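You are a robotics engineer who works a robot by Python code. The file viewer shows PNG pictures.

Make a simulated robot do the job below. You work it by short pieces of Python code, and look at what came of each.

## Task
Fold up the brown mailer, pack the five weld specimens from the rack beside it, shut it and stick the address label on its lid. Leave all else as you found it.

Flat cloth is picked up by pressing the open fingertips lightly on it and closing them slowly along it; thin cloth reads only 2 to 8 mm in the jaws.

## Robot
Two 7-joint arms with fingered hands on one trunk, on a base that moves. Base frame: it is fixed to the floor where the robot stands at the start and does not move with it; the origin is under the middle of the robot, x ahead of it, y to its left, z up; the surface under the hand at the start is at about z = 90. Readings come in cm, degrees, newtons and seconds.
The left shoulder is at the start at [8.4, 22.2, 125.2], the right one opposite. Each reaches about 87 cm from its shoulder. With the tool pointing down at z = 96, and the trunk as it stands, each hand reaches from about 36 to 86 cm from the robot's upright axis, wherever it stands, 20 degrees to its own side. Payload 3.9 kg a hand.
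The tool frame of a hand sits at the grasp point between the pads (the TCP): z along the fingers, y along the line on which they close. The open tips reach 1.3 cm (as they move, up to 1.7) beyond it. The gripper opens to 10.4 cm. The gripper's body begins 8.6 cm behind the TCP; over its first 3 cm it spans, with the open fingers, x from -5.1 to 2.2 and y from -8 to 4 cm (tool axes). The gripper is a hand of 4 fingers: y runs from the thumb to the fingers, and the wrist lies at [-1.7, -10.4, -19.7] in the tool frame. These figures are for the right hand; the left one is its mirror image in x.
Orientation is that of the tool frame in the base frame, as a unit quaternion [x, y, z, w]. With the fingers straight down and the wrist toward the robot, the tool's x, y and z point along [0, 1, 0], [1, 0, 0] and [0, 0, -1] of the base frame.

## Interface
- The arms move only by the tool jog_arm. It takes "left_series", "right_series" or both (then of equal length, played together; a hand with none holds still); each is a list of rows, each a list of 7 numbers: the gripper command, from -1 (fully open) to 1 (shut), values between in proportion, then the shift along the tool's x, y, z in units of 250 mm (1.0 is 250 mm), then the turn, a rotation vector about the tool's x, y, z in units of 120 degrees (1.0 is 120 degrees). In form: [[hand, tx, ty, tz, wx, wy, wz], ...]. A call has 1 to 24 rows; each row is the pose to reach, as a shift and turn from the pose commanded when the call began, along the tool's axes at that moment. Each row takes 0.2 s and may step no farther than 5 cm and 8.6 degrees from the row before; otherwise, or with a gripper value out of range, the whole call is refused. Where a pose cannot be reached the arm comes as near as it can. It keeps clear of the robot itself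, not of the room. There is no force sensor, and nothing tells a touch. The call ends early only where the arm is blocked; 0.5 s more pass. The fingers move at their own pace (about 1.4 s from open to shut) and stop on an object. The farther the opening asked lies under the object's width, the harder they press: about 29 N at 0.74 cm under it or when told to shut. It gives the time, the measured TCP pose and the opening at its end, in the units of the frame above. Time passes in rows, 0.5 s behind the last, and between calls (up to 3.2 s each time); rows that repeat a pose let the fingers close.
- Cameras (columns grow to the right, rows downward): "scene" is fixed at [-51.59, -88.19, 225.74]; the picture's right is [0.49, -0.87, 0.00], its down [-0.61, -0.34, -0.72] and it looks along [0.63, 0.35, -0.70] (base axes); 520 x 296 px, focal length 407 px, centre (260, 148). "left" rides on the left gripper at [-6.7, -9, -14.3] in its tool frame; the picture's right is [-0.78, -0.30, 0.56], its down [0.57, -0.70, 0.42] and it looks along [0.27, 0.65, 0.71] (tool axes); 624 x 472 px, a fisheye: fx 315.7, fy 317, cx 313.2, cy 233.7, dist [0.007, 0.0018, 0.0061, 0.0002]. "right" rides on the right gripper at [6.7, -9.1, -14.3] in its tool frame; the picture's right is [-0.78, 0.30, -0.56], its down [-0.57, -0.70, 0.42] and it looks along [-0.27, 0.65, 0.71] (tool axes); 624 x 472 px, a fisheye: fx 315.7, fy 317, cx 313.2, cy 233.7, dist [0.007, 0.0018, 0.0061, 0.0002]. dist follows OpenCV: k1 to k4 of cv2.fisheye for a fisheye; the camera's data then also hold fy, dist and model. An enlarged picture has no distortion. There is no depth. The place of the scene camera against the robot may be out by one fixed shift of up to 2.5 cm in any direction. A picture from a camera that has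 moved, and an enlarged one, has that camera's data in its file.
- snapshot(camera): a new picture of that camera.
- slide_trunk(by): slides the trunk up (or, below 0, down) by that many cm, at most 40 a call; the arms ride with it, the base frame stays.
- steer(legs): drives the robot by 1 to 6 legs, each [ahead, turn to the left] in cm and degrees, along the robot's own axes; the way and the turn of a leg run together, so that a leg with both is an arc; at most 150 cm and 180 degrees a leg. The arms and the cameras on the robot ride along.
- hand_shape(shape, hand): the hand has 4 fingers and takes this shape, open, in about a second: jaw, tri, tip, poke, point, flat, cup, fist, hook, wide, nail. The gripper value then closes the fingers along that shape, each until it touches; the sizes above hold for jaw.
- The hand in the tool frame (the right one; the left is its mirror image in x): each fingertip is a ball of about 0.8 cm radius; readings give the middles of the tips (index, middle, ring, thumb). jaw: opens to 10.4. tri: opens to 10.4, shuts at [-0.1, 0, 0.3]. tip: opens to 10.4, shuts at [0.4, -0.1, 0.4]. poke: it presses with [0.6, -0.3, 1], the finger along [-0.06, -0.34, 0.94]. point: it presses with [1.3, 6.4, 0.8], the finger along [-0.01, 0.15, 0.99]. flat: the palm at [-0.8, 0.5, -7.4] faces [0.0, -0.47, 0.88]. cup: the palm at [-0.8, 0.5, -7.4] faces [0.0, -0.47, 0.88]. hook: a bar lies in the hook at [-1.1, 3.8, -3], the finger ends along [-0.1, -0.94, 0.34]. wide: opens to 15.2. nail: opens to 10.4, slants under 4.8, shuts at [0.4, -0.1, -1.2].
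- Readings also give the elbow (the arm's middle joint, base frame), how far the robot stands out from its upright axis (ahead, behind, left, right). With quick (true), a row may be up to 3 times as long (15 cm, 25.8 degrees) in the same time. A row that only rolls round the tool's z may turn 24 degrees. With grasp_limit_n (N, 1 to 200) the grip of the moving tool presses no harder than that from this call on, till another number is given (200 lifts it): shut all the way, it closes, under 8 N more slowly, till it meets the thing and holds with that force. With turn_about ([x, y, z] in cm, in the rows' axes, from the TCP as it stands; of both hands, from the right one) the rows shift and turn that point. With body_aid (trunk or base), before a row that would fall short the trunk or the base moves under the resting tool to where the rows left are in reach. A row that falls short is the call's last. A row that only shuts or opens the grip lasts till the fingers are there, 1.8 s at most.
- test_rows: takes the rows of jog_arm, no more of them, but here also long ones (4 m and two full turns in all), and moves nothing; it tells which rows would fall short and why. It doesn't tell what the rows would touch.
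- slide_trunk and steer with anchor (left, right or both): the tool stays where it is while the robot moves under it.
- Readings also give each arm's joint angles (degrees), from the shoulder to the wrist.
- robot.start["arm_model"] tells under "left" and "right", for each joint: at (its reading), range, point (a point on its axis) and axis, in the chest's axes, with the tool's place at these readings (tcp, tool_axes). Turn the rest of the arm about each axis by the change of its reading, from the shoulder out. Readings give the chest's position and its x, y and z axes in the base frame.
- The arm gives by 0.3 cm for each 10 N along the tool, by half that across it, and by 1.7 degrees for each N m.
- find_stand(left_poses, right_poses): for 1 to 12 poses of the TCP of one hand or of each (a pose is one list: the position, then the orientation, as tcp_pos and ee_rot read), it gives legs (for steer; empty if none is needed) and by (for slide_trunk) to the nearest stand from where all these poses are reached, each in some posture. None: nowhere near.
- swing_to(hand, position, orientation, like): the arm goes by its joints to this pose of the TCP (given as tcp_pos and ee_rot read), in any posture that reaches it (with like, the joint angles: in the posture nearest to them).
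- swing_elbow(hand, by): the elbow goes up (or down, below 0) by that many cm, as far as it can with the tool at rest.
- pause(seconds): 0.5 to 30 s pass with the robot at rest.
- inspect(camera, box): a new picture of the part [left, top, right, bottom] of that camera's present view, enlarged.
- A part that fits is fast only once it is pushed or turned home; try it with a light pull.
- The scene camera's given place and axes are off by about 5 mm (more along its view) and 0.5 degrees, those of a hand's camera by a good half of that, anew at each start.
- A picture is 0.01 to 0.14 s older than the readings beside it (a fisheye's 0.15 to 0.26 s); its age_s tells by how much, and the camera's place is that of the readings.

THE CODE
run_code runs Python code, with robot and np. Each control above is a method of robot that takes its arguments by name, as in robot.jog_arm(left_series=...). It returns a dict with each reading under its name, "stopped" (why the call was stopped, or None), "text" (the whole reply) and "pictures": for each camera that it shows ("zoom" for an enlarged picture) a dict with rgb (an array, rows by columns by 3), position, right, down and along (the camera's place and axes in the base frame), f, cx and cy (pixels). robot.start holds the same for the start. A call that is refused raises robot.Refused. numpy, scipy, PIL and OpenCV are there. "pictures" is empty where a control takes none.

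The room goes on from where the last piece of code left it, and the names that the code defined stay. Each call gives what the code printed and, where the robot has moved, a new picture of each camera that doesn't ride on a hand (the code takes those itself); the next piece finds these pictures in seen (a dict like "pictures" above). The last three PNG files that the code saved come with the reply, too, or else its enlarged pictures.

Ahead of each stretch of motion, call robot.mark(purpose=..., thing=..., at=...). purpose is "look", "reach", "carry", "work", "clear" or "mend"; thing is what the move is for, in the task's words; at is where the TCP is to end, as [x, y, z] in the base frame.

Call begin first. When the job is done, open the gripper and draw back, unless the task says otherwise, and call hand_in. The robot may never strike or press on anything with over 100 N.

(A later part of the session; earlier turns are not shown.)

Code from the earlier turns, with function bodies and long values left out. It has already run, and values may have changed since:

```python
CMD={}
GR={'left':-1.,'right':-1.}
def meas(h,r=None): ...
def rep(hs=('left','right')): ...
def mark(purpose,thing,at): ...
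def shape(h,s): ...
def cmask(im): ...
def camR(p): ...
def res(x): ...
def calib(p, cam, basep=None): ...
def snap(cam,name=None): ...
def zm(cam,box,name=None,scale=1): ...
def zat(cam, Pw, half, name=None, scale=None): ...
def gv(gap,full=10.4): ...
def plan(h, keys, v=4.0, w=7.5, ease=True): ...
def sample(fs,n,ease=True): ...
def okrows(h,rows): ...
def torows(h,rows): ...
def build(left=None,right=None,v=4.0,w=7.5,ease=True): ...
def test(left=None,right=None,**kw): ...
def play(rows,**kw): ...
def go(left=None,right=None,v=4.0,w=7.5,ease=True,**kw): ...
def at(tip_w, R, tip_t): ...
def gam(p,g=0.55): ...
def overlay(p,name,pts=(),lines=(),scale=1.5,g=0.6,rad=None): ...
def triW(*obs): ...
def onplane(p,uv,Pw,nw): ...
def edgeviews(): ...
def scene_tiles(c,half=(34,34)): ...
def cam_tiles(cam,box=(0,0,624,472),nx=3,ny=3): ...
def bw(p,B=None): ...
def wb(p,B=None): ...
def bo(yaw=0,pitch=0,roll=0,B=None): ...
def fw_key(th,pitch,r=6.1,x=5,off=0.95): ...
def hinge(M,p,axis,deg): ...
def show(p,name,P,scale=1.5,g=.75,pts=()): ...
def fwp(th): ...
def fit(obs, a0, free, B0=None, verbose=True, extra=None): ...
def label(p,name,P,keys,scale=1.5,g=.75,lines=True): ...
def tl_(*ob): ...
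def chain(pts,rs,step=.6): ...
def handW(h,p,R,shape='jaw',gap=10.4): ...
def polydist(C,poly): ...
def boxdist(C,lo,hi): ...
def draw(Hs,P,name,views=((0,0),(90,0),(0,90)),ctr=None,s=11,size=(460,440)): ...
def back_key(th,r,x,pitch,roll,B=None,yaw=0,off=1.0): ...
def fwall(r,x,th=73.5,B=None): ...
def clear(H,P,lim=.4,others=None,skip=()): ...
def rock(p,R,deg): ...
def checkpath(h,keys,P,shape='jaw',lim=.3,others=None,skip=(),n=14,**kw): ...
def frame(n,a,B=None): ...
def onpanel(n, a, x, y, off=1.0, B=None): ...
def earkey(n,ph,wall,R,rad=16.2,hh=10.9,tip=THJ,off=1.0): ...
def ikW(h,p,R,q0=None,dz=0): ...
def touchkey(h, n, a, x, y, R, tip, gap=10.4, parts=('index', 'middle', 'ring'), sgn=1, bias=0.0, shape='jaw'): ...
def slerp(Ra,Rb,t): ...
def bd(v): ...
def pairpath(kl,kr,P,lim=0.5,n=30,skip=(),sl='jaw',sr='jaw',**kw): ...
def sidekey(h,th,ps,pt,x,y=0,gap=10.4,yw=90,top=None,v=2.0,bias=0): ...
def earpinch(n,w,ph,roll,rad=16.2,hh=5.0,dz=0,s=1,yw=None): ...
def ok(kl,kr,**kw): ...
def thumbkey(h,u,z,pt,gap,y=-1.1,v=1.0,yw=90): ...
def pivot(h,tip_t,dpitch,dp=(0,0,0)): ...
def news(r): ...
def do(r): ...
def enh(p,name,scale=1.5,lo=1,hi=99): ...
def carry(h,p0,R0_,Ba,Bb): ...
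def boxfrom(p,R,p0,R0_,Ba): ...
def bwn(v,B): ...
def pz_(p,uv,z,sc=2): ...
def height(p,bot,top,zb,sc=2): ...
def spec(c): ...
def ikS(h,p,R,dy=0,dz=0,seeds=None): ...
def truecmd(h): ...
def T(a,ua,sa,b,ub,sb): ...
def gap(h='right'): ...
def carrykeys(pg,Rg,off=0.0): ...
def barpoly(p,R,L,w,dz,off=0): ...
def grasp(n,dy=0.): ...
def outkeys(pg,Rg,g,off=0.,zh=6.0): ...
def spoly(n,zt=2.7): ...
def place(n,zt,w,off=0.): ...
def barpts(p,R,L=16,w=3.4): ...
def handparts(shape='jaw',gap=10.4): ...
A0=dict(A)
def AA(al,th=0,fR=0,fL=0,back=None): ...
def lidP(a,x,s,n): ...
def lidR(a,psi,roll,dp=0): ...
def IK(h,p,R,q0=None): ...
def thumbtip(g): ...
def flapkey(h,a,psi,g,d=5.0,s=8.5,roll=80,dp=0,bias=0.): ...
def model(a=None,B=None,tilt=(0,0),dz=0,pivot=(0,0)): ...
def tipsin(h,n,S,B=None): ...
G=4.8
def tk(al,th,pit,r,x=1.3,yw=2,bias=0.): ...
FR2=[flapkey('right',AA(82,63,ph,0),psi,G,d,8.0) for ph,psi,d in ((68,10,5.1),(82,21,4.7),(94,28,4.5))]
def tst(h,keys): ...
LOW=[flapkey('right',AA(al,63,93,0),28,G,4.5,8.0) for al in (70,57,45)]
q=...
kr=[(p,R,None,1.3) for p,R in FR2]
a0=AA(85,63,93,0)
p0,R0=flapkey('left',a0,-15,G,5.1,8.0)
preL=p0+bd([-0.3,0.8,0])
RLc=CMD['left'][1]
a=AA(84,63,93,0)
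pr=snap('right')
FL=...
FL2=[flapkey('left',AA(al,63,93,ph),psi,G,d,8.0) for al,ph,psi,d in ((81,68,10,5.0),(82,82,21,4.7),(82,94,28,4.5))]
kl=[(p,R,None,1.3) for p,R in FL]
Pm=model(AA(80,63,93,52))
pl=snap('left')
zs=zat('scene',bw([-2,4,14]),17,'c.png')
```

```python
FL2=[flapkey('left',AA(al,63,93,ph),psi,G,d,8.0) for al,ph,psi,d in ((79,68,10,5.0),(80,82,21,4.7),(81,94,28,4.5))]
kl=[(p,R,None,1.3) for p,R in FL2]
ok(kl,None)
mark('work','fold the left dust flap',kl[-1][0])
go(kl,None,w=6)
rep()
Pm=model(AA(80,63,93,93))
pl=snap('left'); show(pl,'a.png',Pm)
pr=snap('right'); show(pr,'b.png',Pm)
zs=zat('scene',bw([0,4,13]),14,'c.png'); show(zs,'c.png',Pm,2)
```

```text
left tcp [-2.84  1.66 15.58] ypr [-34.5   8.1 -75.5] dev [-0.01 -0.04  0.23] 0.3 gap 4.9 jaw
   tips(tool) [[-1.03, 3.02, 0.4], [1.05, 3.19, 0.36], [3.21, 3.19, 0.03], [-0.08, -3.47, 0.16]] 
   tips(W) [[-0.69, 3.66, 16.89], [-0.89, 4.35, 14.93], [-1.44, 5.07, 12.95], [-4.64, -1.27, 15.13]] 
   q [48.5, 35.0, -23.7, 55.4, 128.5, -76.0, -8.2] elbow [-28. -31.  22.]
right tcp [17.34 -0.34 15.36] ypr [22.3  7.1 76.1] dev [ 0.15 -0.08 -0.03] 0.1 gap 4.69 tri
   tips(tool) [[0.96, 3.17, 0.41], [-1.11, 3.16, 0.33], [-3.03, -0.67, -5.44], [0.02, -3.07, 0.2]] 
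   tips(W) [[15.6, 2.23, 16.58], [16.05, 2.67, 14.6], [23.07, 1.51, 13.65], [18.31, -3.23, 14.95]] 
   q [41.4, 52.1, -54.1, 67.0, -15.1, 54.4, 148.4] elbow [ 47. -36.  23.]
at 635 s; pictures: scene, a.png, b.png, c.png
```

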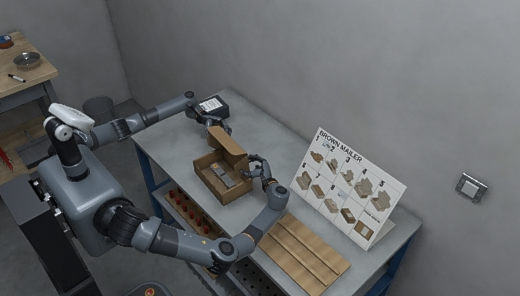

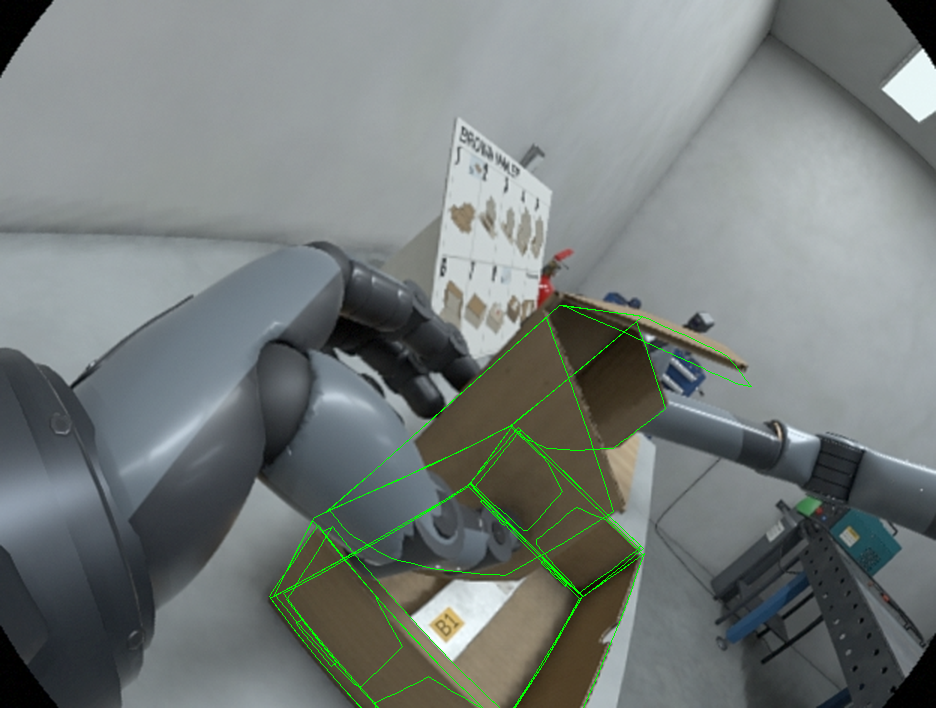

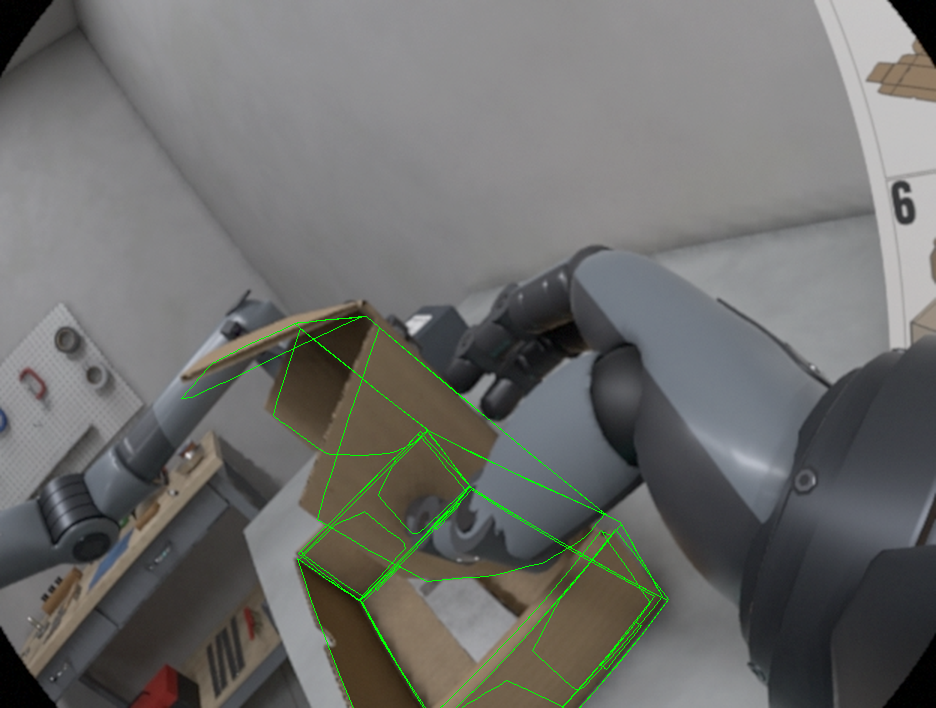

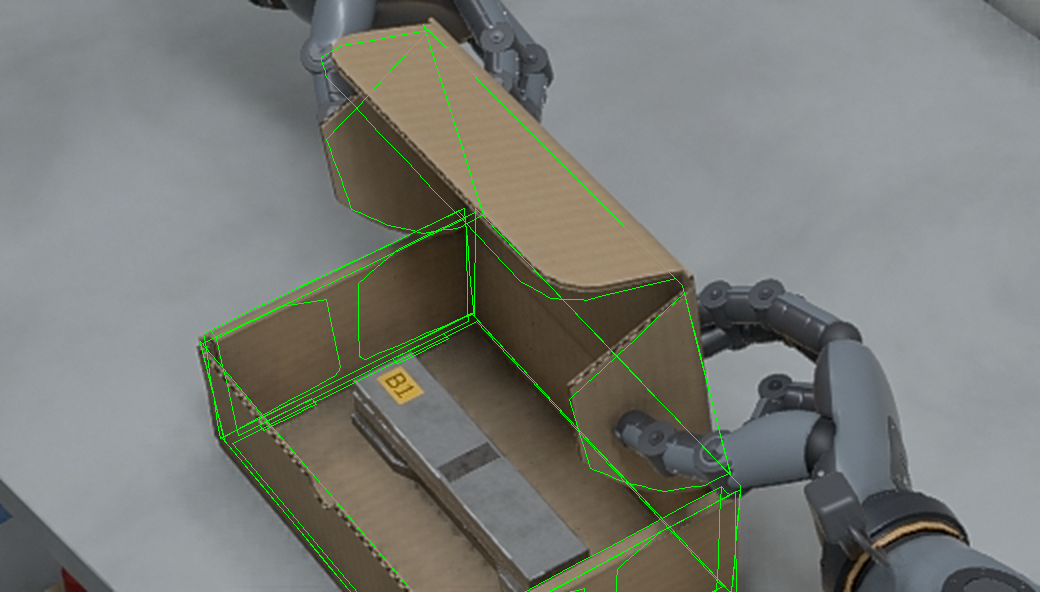

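```python
obs=[(pl,1.5,'dustL',5,(623,508)),(pl,1.5,'dustL',6,(548,306)),(pl,1.5,'dustR',5,(667,400)),(pl,1.5,'tuck',0,(557,296)),(pl,1.5,'front',2,(642,552)),
(pr,1.5,'dustR',5,(302,503)),(pr,1.5,'dustL',5,(267,404)),(pr,1.5,'tuck',1,(362,304)),(pr,1.5,'front',3,(299,556)),(pr,1.5,'sideR',2,(616,520)),
(zs,2,'dustR',5,(570,386)),(zs,2,'dustL',5,(323,126)),(zs,2,'dustL',4,(337,198)),(zs,2,'tuck',1,(684,272)),(zs,2,'tuck',0,(431,23)),(zs,2,'front',3,(201,341))]
S,B,P=fit(obs,AA(82,63,93,90),['cx','cy','yaw','back','lid','dustL','dustR'])
print('alpha',180-S['back']-S['lid'])
print(tipsin('left','lid',S,B),tipsin('right','lid',S,B))
z1=zat('scene',bw([-11,6.5,8]),4,'a.png'); z2=zat('scene',bw([11,6.5,8]),4,'b.png')
z3=zat('left',bw([11,6,8]),5,'c.png'); show(z3,'c.png',{},1.5,.5)
```

```text
{'cx': 6.5, 'cy': -4.3, 'yaw': -5.62, 'back': 92.82, 'lid': 2.76, 'dustL': 89.81, 'dustR': 93.48} res [0.12 0.23 0.22 0.04 0.06 0.17 0.33 0.21 0.09 0.14 0.03 0.17 0.05 0.16
 0.05 0.1 ]
alpha 84.41936995982888
[[ -7.93   9.18  -1.03]
 [ -8.21   7.16  -1.51]
 [ -8.82   5.12  -1.97]
 [-11.39   7.93   4.41]] [[ 8.42  8.85 -1.18]
 [ 8.81  6.83 -1.46]
 [15.92  5.93 -0.91]
 [11.65  7.73  4.13]]
at 635 s; pictures: a.png, b.png, c.png
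```

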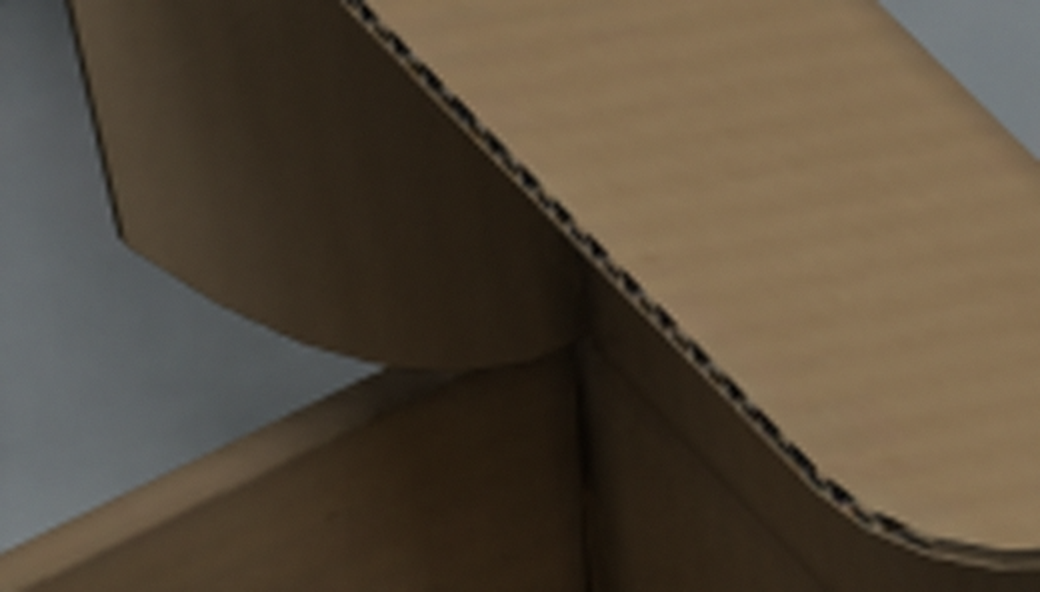

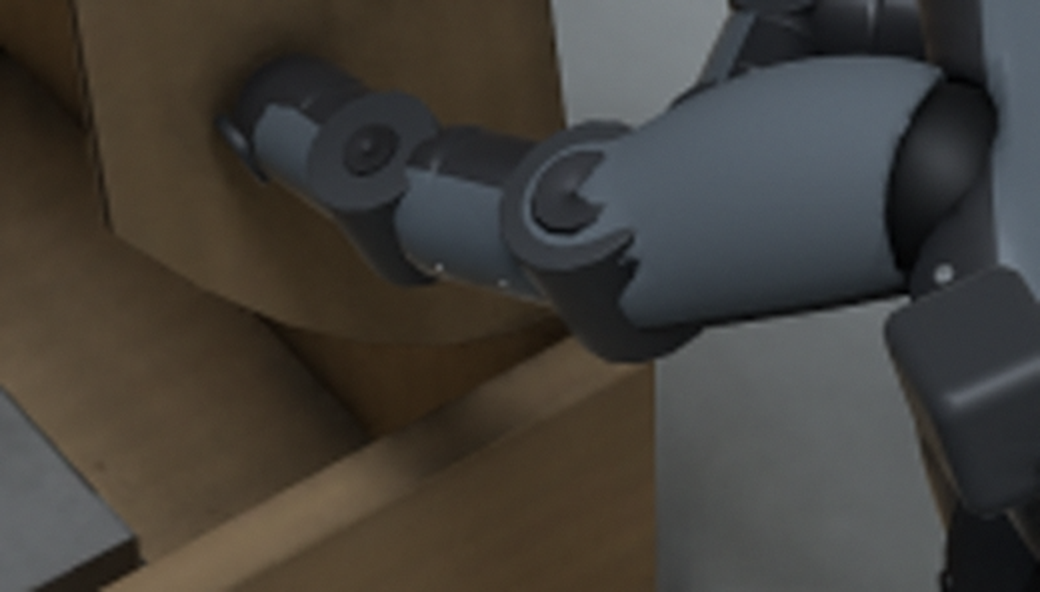

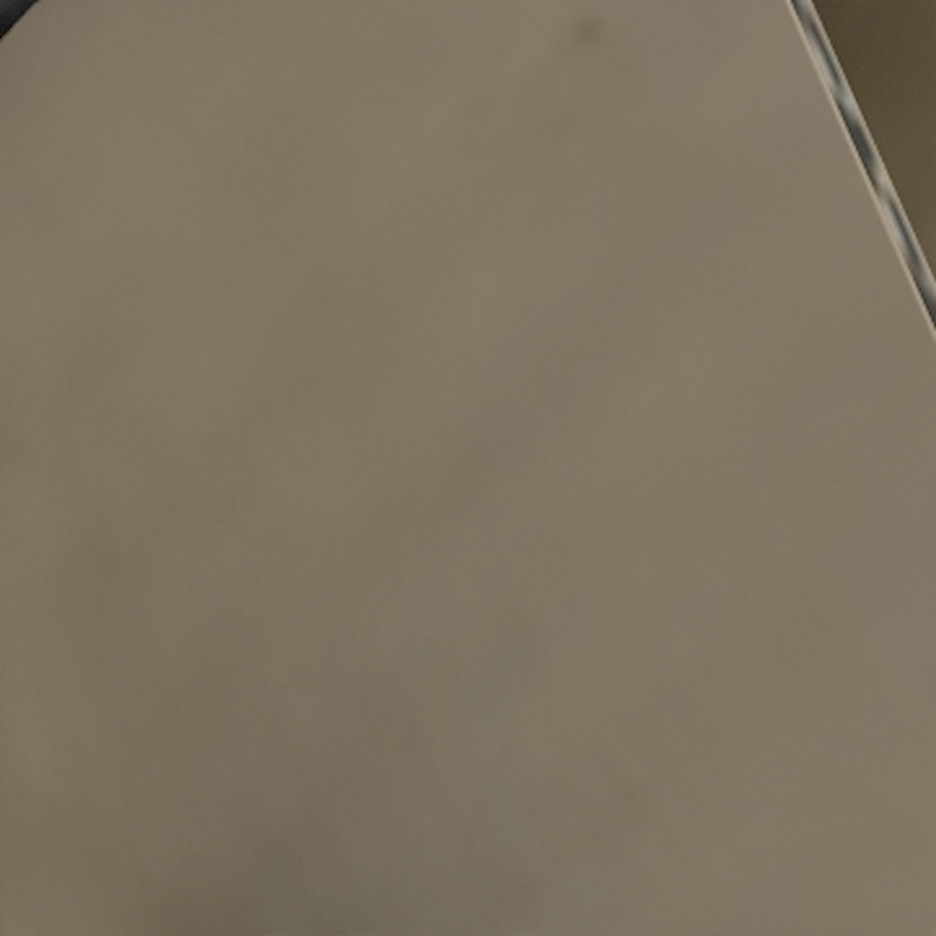

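```python
BX={'c':np.array([6.57,-4.45,0]),'yaw':-5.8}; A0['back']=89.5
def lowk(h,al,s=8.2): return flapkey(h,AA(al,63,93.5,95.5),28,G,4.4,s)
print(np.round(lowk('left',83)[0],2),np.round(CMD['left'][0],2),np.round(lowk('right',83)[0],2),np.round(CMD['right'][0],2))
kl=[(*lowk('left',al),None,1.0) for al in (74,66,58)]; kr=[(*lowk('right',al),None,1.0) for al in (74,66,58)]
ok(kl,kr)
mark('work','lower the lid with its dust flaps into the box',kr[-1][0])
go(kl,kr,w=4.5)
rep()
Pm=model(AA(58,63,93,93))
pl=snap('left'); show(pl,'a.png',Pm)
pr=snap('right'); show(pr,'b.png',Pm)
zs=zat('scene',bw([0,1,11]),14,'c.png'); show(zs,'c.png',Pm,2)
```

```text
[-2.81  1.58 15.67] [-2.83  1.71 15.35] [17.13 -0.43 15.67] [17.19 -0.26 15.39]
left tcp [-3.26 -1.52 13.93] ypr [-37.5  27.9 -63.7] dev [-0.13  0.04  0.05] 0.4 gap 4.85 jaw
   tips(tool) [[-0.98, 3.21, 0.41], [1.05, 3.19, 0.36], [3.21, 3.19, 0.03], [-0.04, -3.32, 0.28]] 
   tips(W) [[-1.1, -0.02, 16.05], [-1.34, 1.21, 14.45], [-1.83, 2.64, 12.87], [-4.81, -3.98, 12.3]] 
   q [37.4, 37.3, -18.9, 69.9, 130.1, -70.7, -28.3] elbow [-31. -35.  19.]
right tcp [16.93 -3.45 14.05] ypr [26.  27.7 63.6] dev [0.12 0.12 0.16] 0.3 gap 4.87 tri
   tips(tool) [[0.96, 3.17, 0.41], [-1.11, 3.16, 0.33], [-3.03, -0.67, -5.44], [0.06, -3.33, 0.29]] 
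   tips(W) [[15.13, -1.56, 16.13], [15.65, -0.37, 14.51], [22.72, -1.12, 13.47], [17.95, -6.19, 12.43]] 
   q [30.7, 51.9, -44.6, 76.6, -18.0, 50.7, 124.1] elbow [ 48. -40.  20.]
at 637 s; pictures: scene, a.png, b.png, c.png
```

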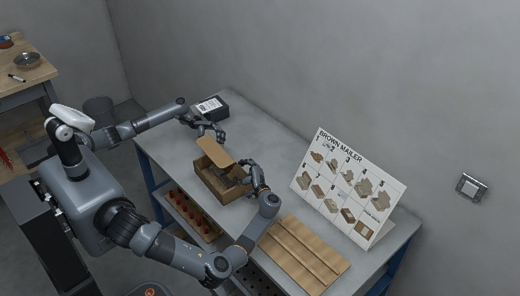

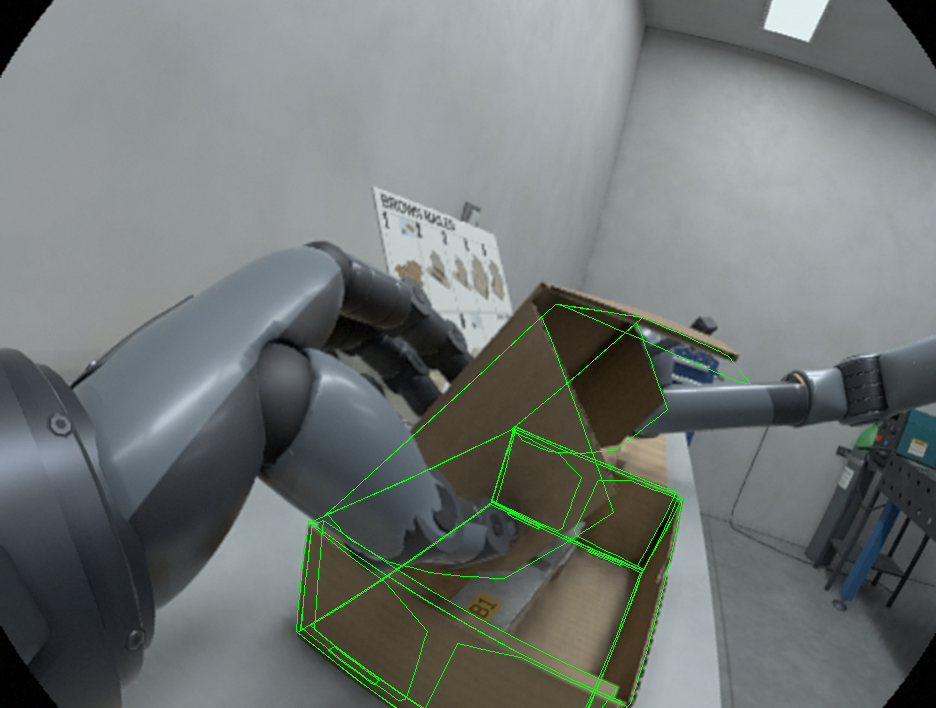

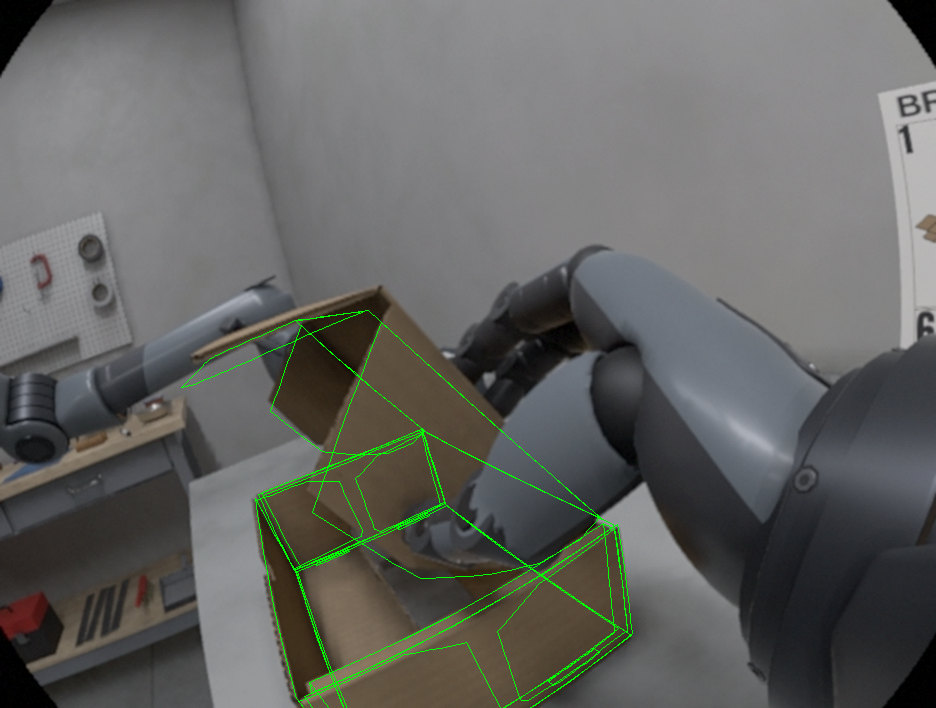

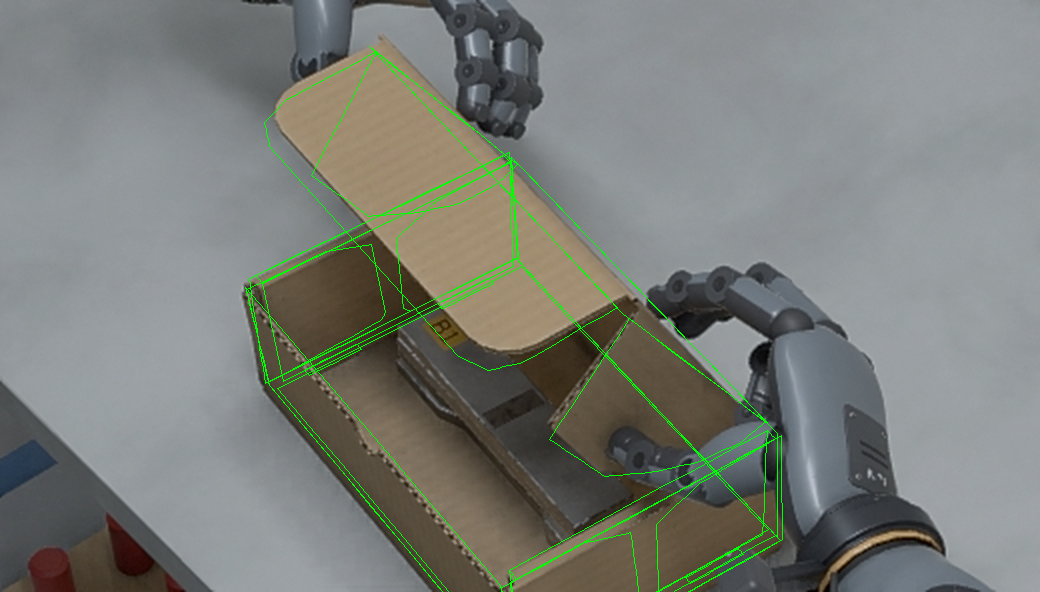

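```python
kl=[(*lowk('left',al,8.4),None,1.0) for al in (49,41)]; kr=[(*lowk('right',al,8.4),None,1.0) for al in (49,41)]
print(clear(handW('left',*kl[-1][:2],'jaw',G),model(AA(43,63,93,93)),1.5)); print(clear(handW('right',*kr[-1][:2],'tri',G),model(AA(43,63,93,93)),1.5))
ok(kl,kr)
mark('work','lower the lid with its dust flaps into the box',kr[-1][0])
go(kl,kr,w=4.5)
rep()
Pm=model(AA(45,63,93,93))
pl=snap('left'); show(pl,'a.png',Pm)
pr=snap('right'); show(pr,'b.png',Pm)
zs=zat('scene',bw([0,1,11]),14,'c.png'); show(zs,'c.png',Pm,2)
```

```text
index-lid -0.2; index-dustL 1.3; middle-lid 0.1; ring-lid 0.5; ring-dustL 1.4; thumb-dustL -0.2; thumb-sideL 1.2; thumb-topL 1.2; thumb-inL 1.2
index-lid -0.1; index-dustR 1.2; middle-lid 0.1; thumb-dustR -0.0; thumb-sideR 1.2; thumb-topR 1.2; thumb-inR 1.2
left tcp [-3.21 -3.18 12.11] ypr [-45.   41.7 -51.5] dev [0.1  0.09 0.01] 0.1 gap 4.86 jaw
   tips(tool) [[-0.98, 3.21, 0.41], [1.05, 3.19, 0.36], [3.21, 3.19, 0.03], [-0.04, -3.32, 0.28]] 
   tips(W) [[-1.09, -2.38, 14.63], [-1.29, -0.74, 13.45], [-1.73, 1.09, 12.35], [-4.72, -5.04, 9.79]] 
   q [31.9, 35.0, -14.4, 73.3, 129.3, -72.3, -45.9] elbow [-30. -37.  17.]
right tcp [16.81 -5.25 12.15] ypr [33.4 41.7 51.3] dev [0.18 0.03 0.04] 0.3 gap 4.8 tri
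   tips(tool) [[0.96, 3.17, 0.41], [-1.11, 3.16, 0.33], [-3.03, -0.67, -5.44], [0.06, -3.33, 0.29]] 
   tips(W) [[14.92, -4.05, 14.63], [15.49, -2.44, 13.45], [22.6, -2.87, 12.48], [17.91, -7.4, 9.83]] 
   q [23.8, 48.0, -37.8, 78.5, -22.2, 52.4, 106.6] elbow [ 47. -42.  17.]
at 639 s; pictures: scene, a.png, b.png, c.png
```

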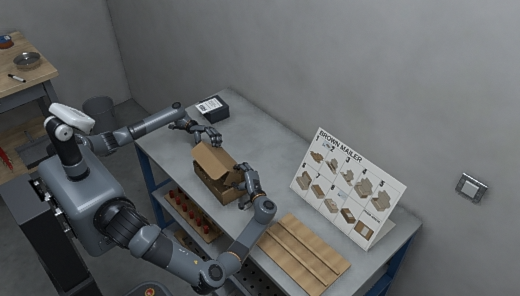

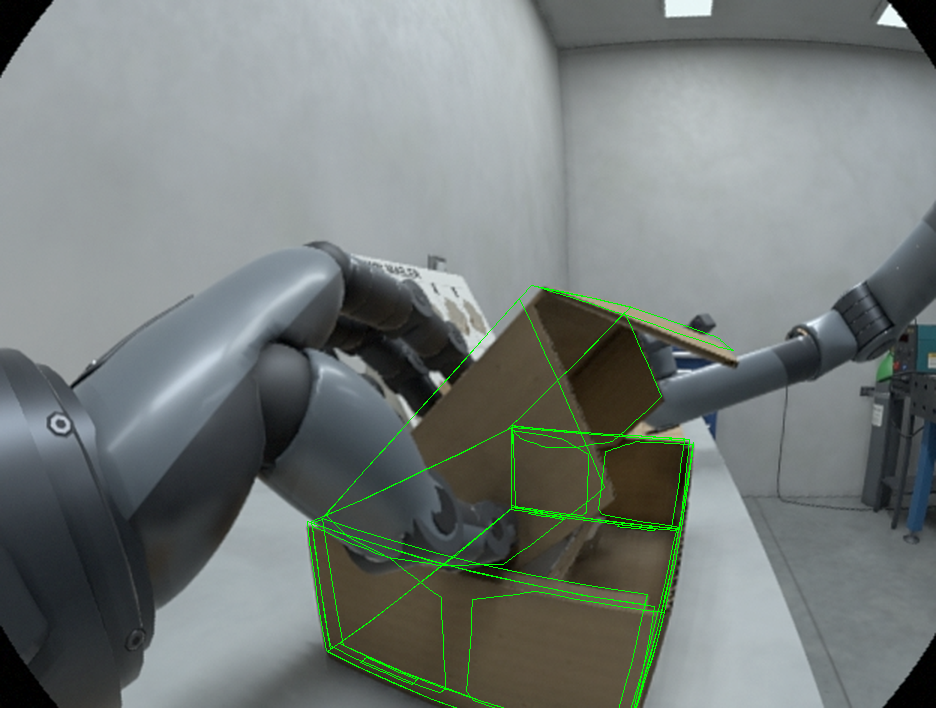

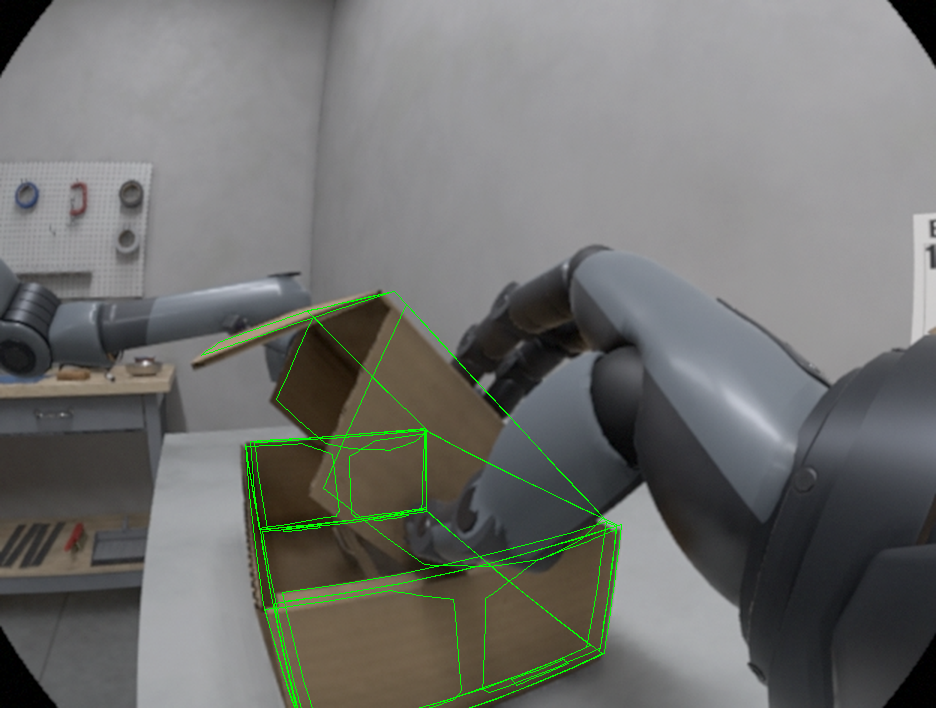

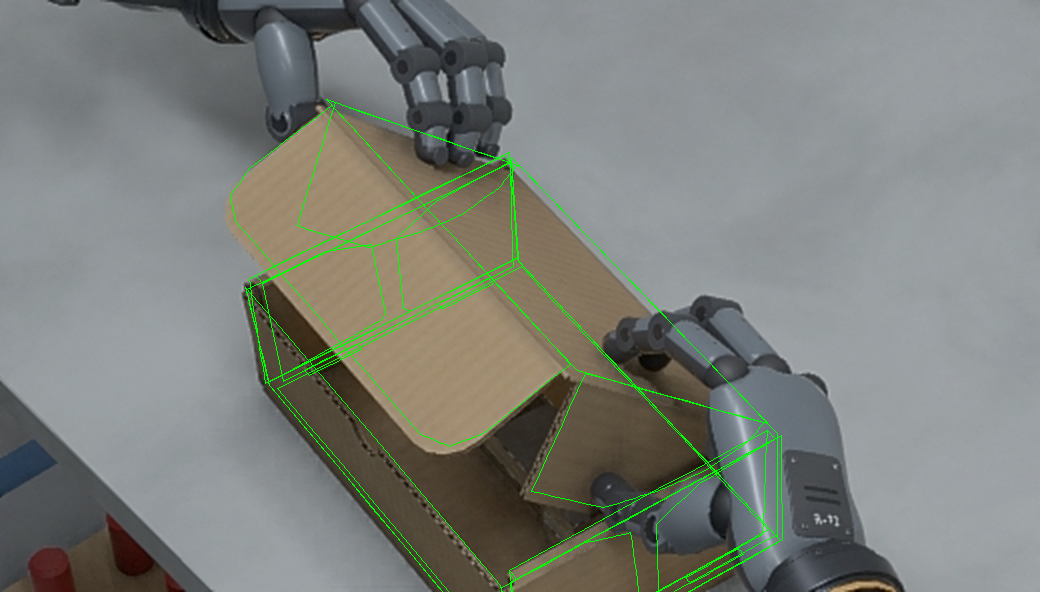

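```python
obs=[(pl,1.5,'dustL',5,(612,497)),(pl,1.5,'dustR',5,(663,400)),(pl,1.5,'tuck',0,(543,289)),(pl,1.5,'front',2,(693,441)),(pl,1.5,'sideL',2,(312,521)),(pl,1.5,'sideL',3,(328,651)),
(pr,1.5,'dustR',5,(310,495)),(pr,1.5,'dustL',5,(271,401)),(pr,1.5,'tuck',1,(381,294)),(pr,1.5,'front',3,(243,444)),(pr,1.5,'sideR',2,(616,527)),(pr,1.5,'sideR',3,(604,653)),
(zs,2,'dustR',5,(523,497)),(zs,2,'tuck',1,(562,372)),(zs,2,'tuck',0,(326,108)),(zs,2,'front',3,(245,288)),(zs,2,'front',2,(503,587)),(pl,1.5,'tuck',4,(738,363)),(pr,1.5,'tuck',5,(193,365))]
S,B,P=fit(obs,AA(44,63,93,90),['cx','cy','yaw','back','front','lid','tuck','dustL','dustR'])
print('alpha',180-S['back']-S['lid'])
print(tipsin('left','lid',S,B),tipsin('right','lid',S,B))
show(pl,'a.png',P); show(pr,'b.png',P); show(zs,'c.png',P,2)
```

```text
{'cx': 6.6, 'cy': -4.62, 'yaw': -5.7, 'back': 90.82, 'front': 87.39, 'lid': 45.11, 'tuck': 72.95, 'dustL': 88.35, 'dustR': 94.59} res [0.1  0.24 0.29 0.1  0.09 0.08 0.12 0.06 0.16 0.17 0.17 0.12 0.03 0.01
 0.3  0.02 0.1  1.52 2.06]
alpha 44.071273140937315
[[ -7.88   9.06  -0.91]
 [ -8.24   7.09  -1.19]
 [ -8.86   5.04  -1.63]
 [-11.22   7.85   4.65]] [[ 8.23  9.11 -0.86]
 [ 8.63  7.1  -1.17]
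 [15.75  6.23 -0.67]
 [11.53  7.96  4.69]]
at 639 s; pictures: a.png, b.png, c.png
```

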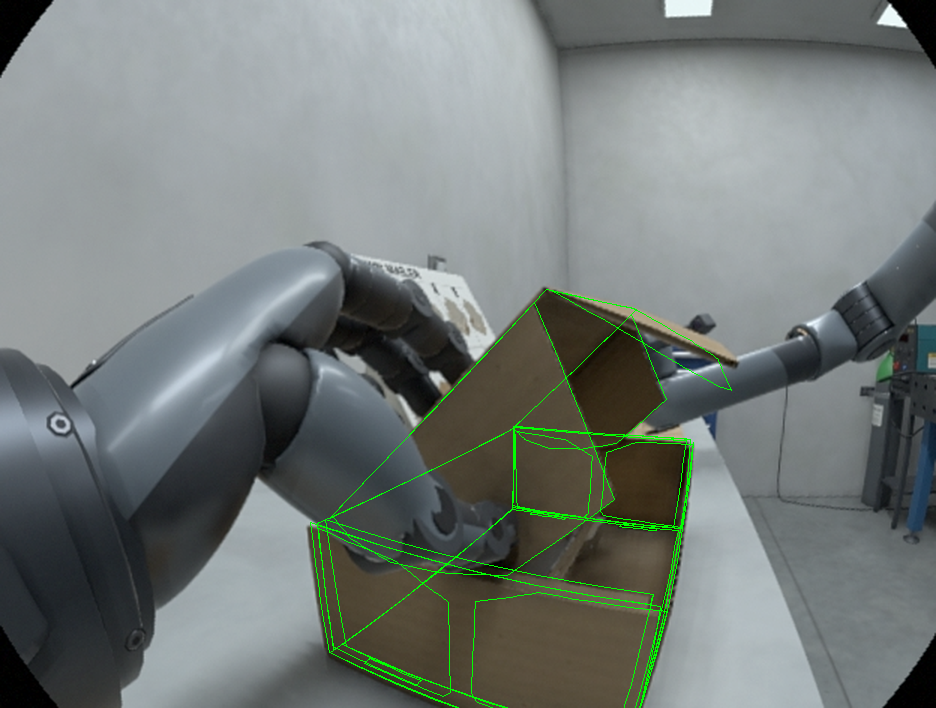

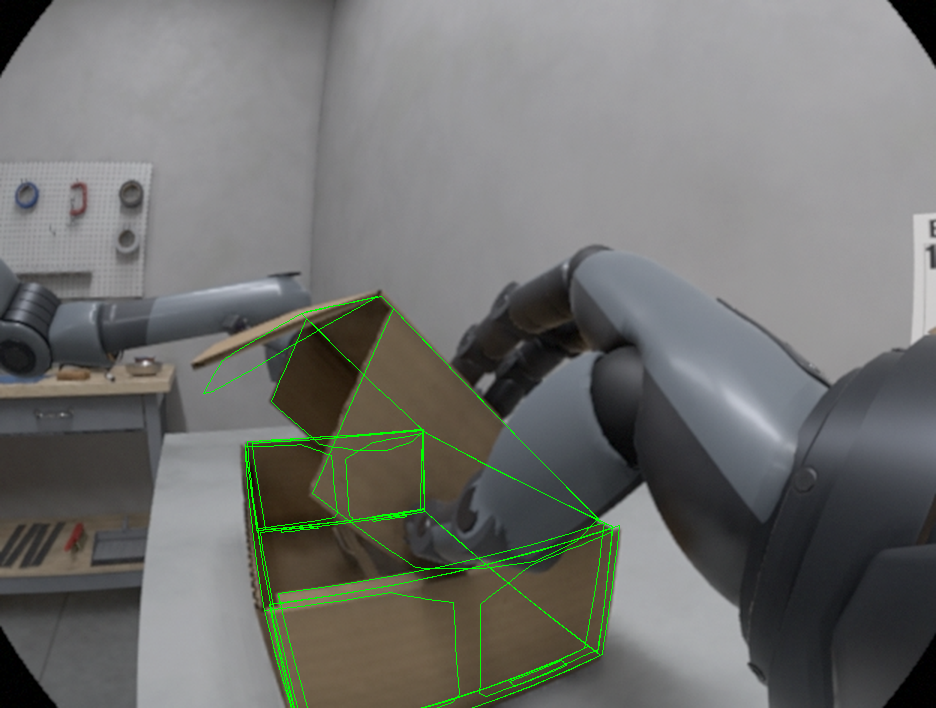

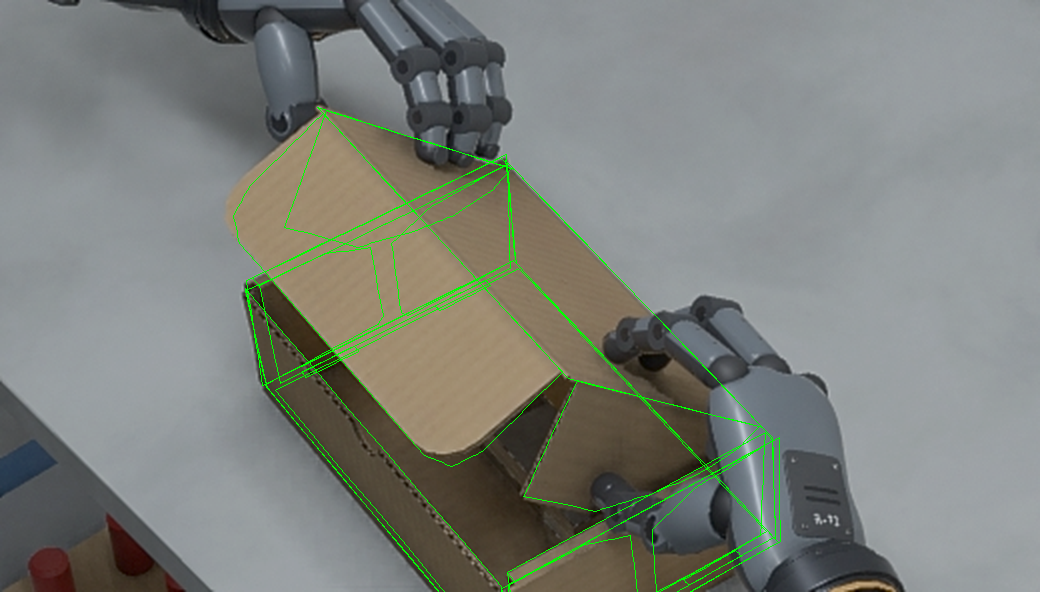

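```python
BX=B; A0['back']=90.5; A0['front']=87
G2=6.5
def tuckkey(al,th,beta,r=4.9,x=2.5,bias=0.):
    a=AA(al,th,90,90); R=bo(0,beta-al,0)
    return touchkey('right','tuck',a,x,29.4+r,R,thumbtip(G2),G2,('thumb',),1,bias,'tri'),R
HLnow=handW('left',*meas('left'),'jaw',G)
TK=[]
for al,th,beta in ((45,62,38),(44.5,78,41),(44,95,44),(43,112,45.5),(34,112,45.5),(24.5,112,45.5)):
    p,R=tuckkey(al,th,beta); a=AA(al,th,90,90); TK.append((p,R)); 
    print(al,th,np.round(wb(p),2),ikS('right',p,R),clear(handW('right',p,R,'tri',G2),model(a),1.2,HLnow),'| tip',np.round(wb(onpanel('tuck',a,0,36.4,0)),2))
pc,Rc=CMD['right']; a=AA(45,62,90,90)
p0,R0=TK[0]; pre=p0+[0,0,1.0]
k1=(pc-Rc[:,2]*2.5+bd([0.8,0,1.6]),Rc,gv(5.6),2.0)
kr=[k1,(bw([13.5,-1.5,20]),slerp(Rc,R0,.35),gv(G2)),(bw([6.5,-4,22]),slerp(Rc,R0,.85)),(pre,R0,None,2.5)]
checkpath('right',kr,model(a),'tri',lim=.6,n=50,others=HLnow)
ok(None,kr+TK)
draw([HLnow,handW('right',*TK[0],'tri',G2)],model(a),'a.png',ctr=bw([0,-3,14]),s=11)
draw([handW('right',*TK[-1],'tri',G2)],model(AA(24.5,112,90,90)),'b.png',ctr=bw([0,-3,14]),s=11)
```

```text
45 62 [ 2.5  -3.69 17.05] [95, 56, -90, 122, 66, -75, 97] e0.0 m22 index-lid 0.1; middle-lid 0.1; thumb-tuck 0.0 | tip [ 0.   -9.53 15.84]
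44.5 78 [ 2.5  -3.4  15.83] [92, 55, -90, 123, 59, -76, 100] e0.0 m21 index-lid -0.3; middle-lid -0.3; ring-lid 0.9; ring-tuck 0.9; thumb-tuck 0.0 | tip [-0.   -8.76 13.93]
44 95 [ 2.5  -2.69 14.7 ] [88, 54, -90, 123, 51, -77, 101] e0.0 m20 index-lid -0.3; middle-lid -0.3; ring-lid 0.2; ring-tuck 0.2; thumb-tuck 0.0 | tip [ 0.   -7.42 12.27]
43 112 [ 2.5  -1.73 13.71] [85, 53, -89, 122, 46, -78, 102] e0.0 m22 index-lid -0.1; middle-lid -0.1; ring-lid 0.2; ring-tuck 0.4; thumb-tuck 0.0 | tip [-0.   -5.69 10.99]
34 112 [ 2.5  -2.56 12.21] [22, 6, -39, 114, -19, -94, 47] e0.0 m20 index-lid -0.1; middle-lid -0.1; ring-lid 0.2; ring-tuck 0.4; thumb-tuck 0.0 | tip [-0.   -6.05  8.9 ]
24.5 112 [ 2.5  -3.17 10.51] [14, 8, -44, 115, -30, -83, 51] e0.0 m29 index-lid -0.1; middle-lid -0.1; ring-lid 0.2; ring-tuck 0.4; thumb-front 0.7; thumb-tuck 0.0 | tip [ 0.   -6.07  6.67]
  right t=0.00 [10.1  0.3 12.1] index-lid -0.3; middle-lid 0.1; thumb-dustR -0.3
  right t=0.02 [10.6  0.4 12.5] index-lid 0.1; middle-lid 0.5; thumb-dustR 0.3
  right t=0.04 [11.2  0.5 12.9] index-lid 0.5
at 639 s; pictures: scene, a.png, b.png
```

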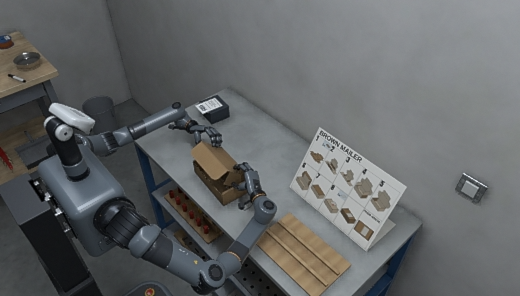

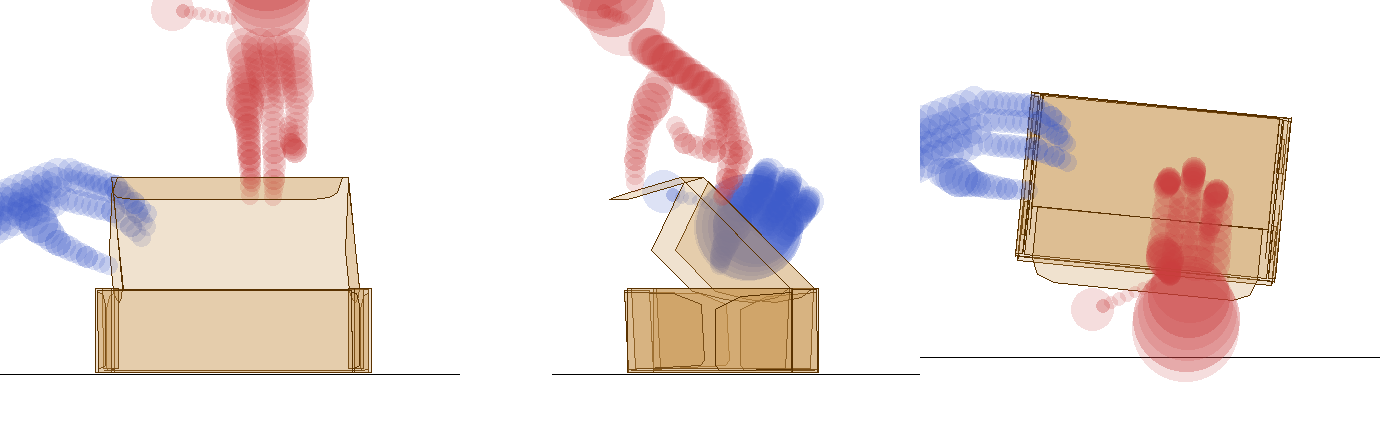

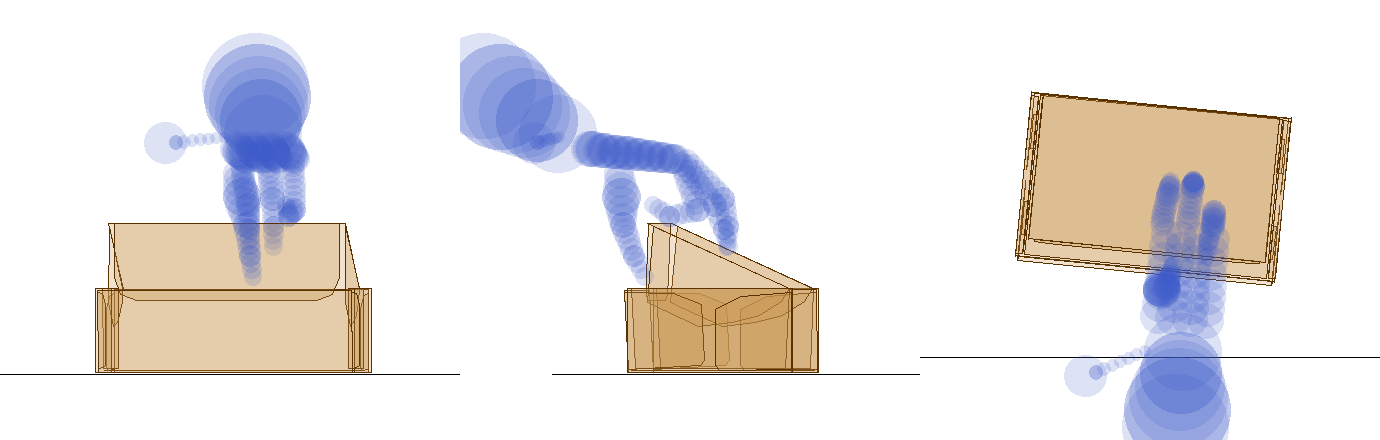

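```python
def tuckkey(al,th,beta,r=4.9,x=2.0,bias=0.):
    a=AA(al,th,90,90); R=bo(0,beta-al,0)
    return touchkey('right','tuck',a,x,29.4+r,R,thumbtip(G2),G2,('thumb',),1,bias,'jaw'),R
p0,R0=tuckkey(45,62,39); pre=p0+[0,0,.9]
mid=(bw([13.5,-1.5,21]),slerp(Rc,R0,.4),gv(9.0))
print(clear(handW('right',mid[0],mid[1],'jaw',10.4),model(a),2.0,HLnow))
kr=[k1,mid]
checkpath('right',kr,model(a),'tri',lim=.6,n=30,others=HLnow)
ok(None,kr)
mark('reach','lid tuck flap of the mailer',pre)
go(None,kr)
shape('right','jaw')
kr=[(bw([6,-3.8,21.5]),slerp(Rc,R0,.85),gv(G2)),(pre,R0,None,2.5)]
checkpath('right',kr,model(a),'jaw',lim=.6,n=30,others=HLnow)
ok(None,kr)
go(None,kr)
rep()
Pm=model(AA(45,62,90,90))
pl=snap('left'); show(pl,'a.png',Pm)
pr=snap('right'); show(pr,'b.png',Pm)
zs=zat('scene',bw([0,1,11]),14,'c.png'); show(zs,'c.png',Pm,2)
```

```text
right t=0.00 [10.1  0.3 12.1] index-lid -0.3; middle-lid 0.1; thumb-dustR -0.3
  right t=0.03 [10.5  0.4 12.4] index-lid 0.1; middle-lid 0.4; thumb-dustR 0.2
  right t=0.07 [10.9  0.5 12.7] index-lid 0.4
left tcp [-3.23 -3.21 12.12] ypr [-44.9  41.7 -51.7] dev [0.08 0.06 0.02] 0.1 gap 4.8 jaw
   tips(tool) [[-0.98, 3.21, 0.41], [1.05, 3.19, 0.36], [3.21, 3.19, 0.03], [-0.04, -3.32, 0.28]] 
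   tips(W) [[-1.12, -2.41, 14.64], [-1.32, -0.77, 13.46], [-1.75, 1.06, 12.35], [-4.74, -5.07, 9.8]] 
   q [32.1, 35.7, -15.4, 73.3, 130.4, -71.7, -46.3] elbow [-31. -37.  17.]
right tcp [ 8.25 -8.39 18.08] ypr [-5.8 -6.1 -0.3] dev [0.03 0.1  0.06] 0.3 gap 6.45 jaw
   tips(tool) [[1.08, 4.1, 0.38], [-1.1, 4.0, 0.37], [-3.32, 4.07, -0.02], [0.02, -3.95, 0.24]] 
   tips(W) [[7.58, -4.27, 17.26], [9.74, -4.58, 17.3], [11.96, -4.69, 17.69], [7.84, -12.32, 18.26]] 
   q [114.1, 54.0, -107.2, 122.2, 73.3, -63.6, 102.0] elbow [ 39. -30.  51.]
at 646 s; pictures: scene, a.png, b.png, c.png
```

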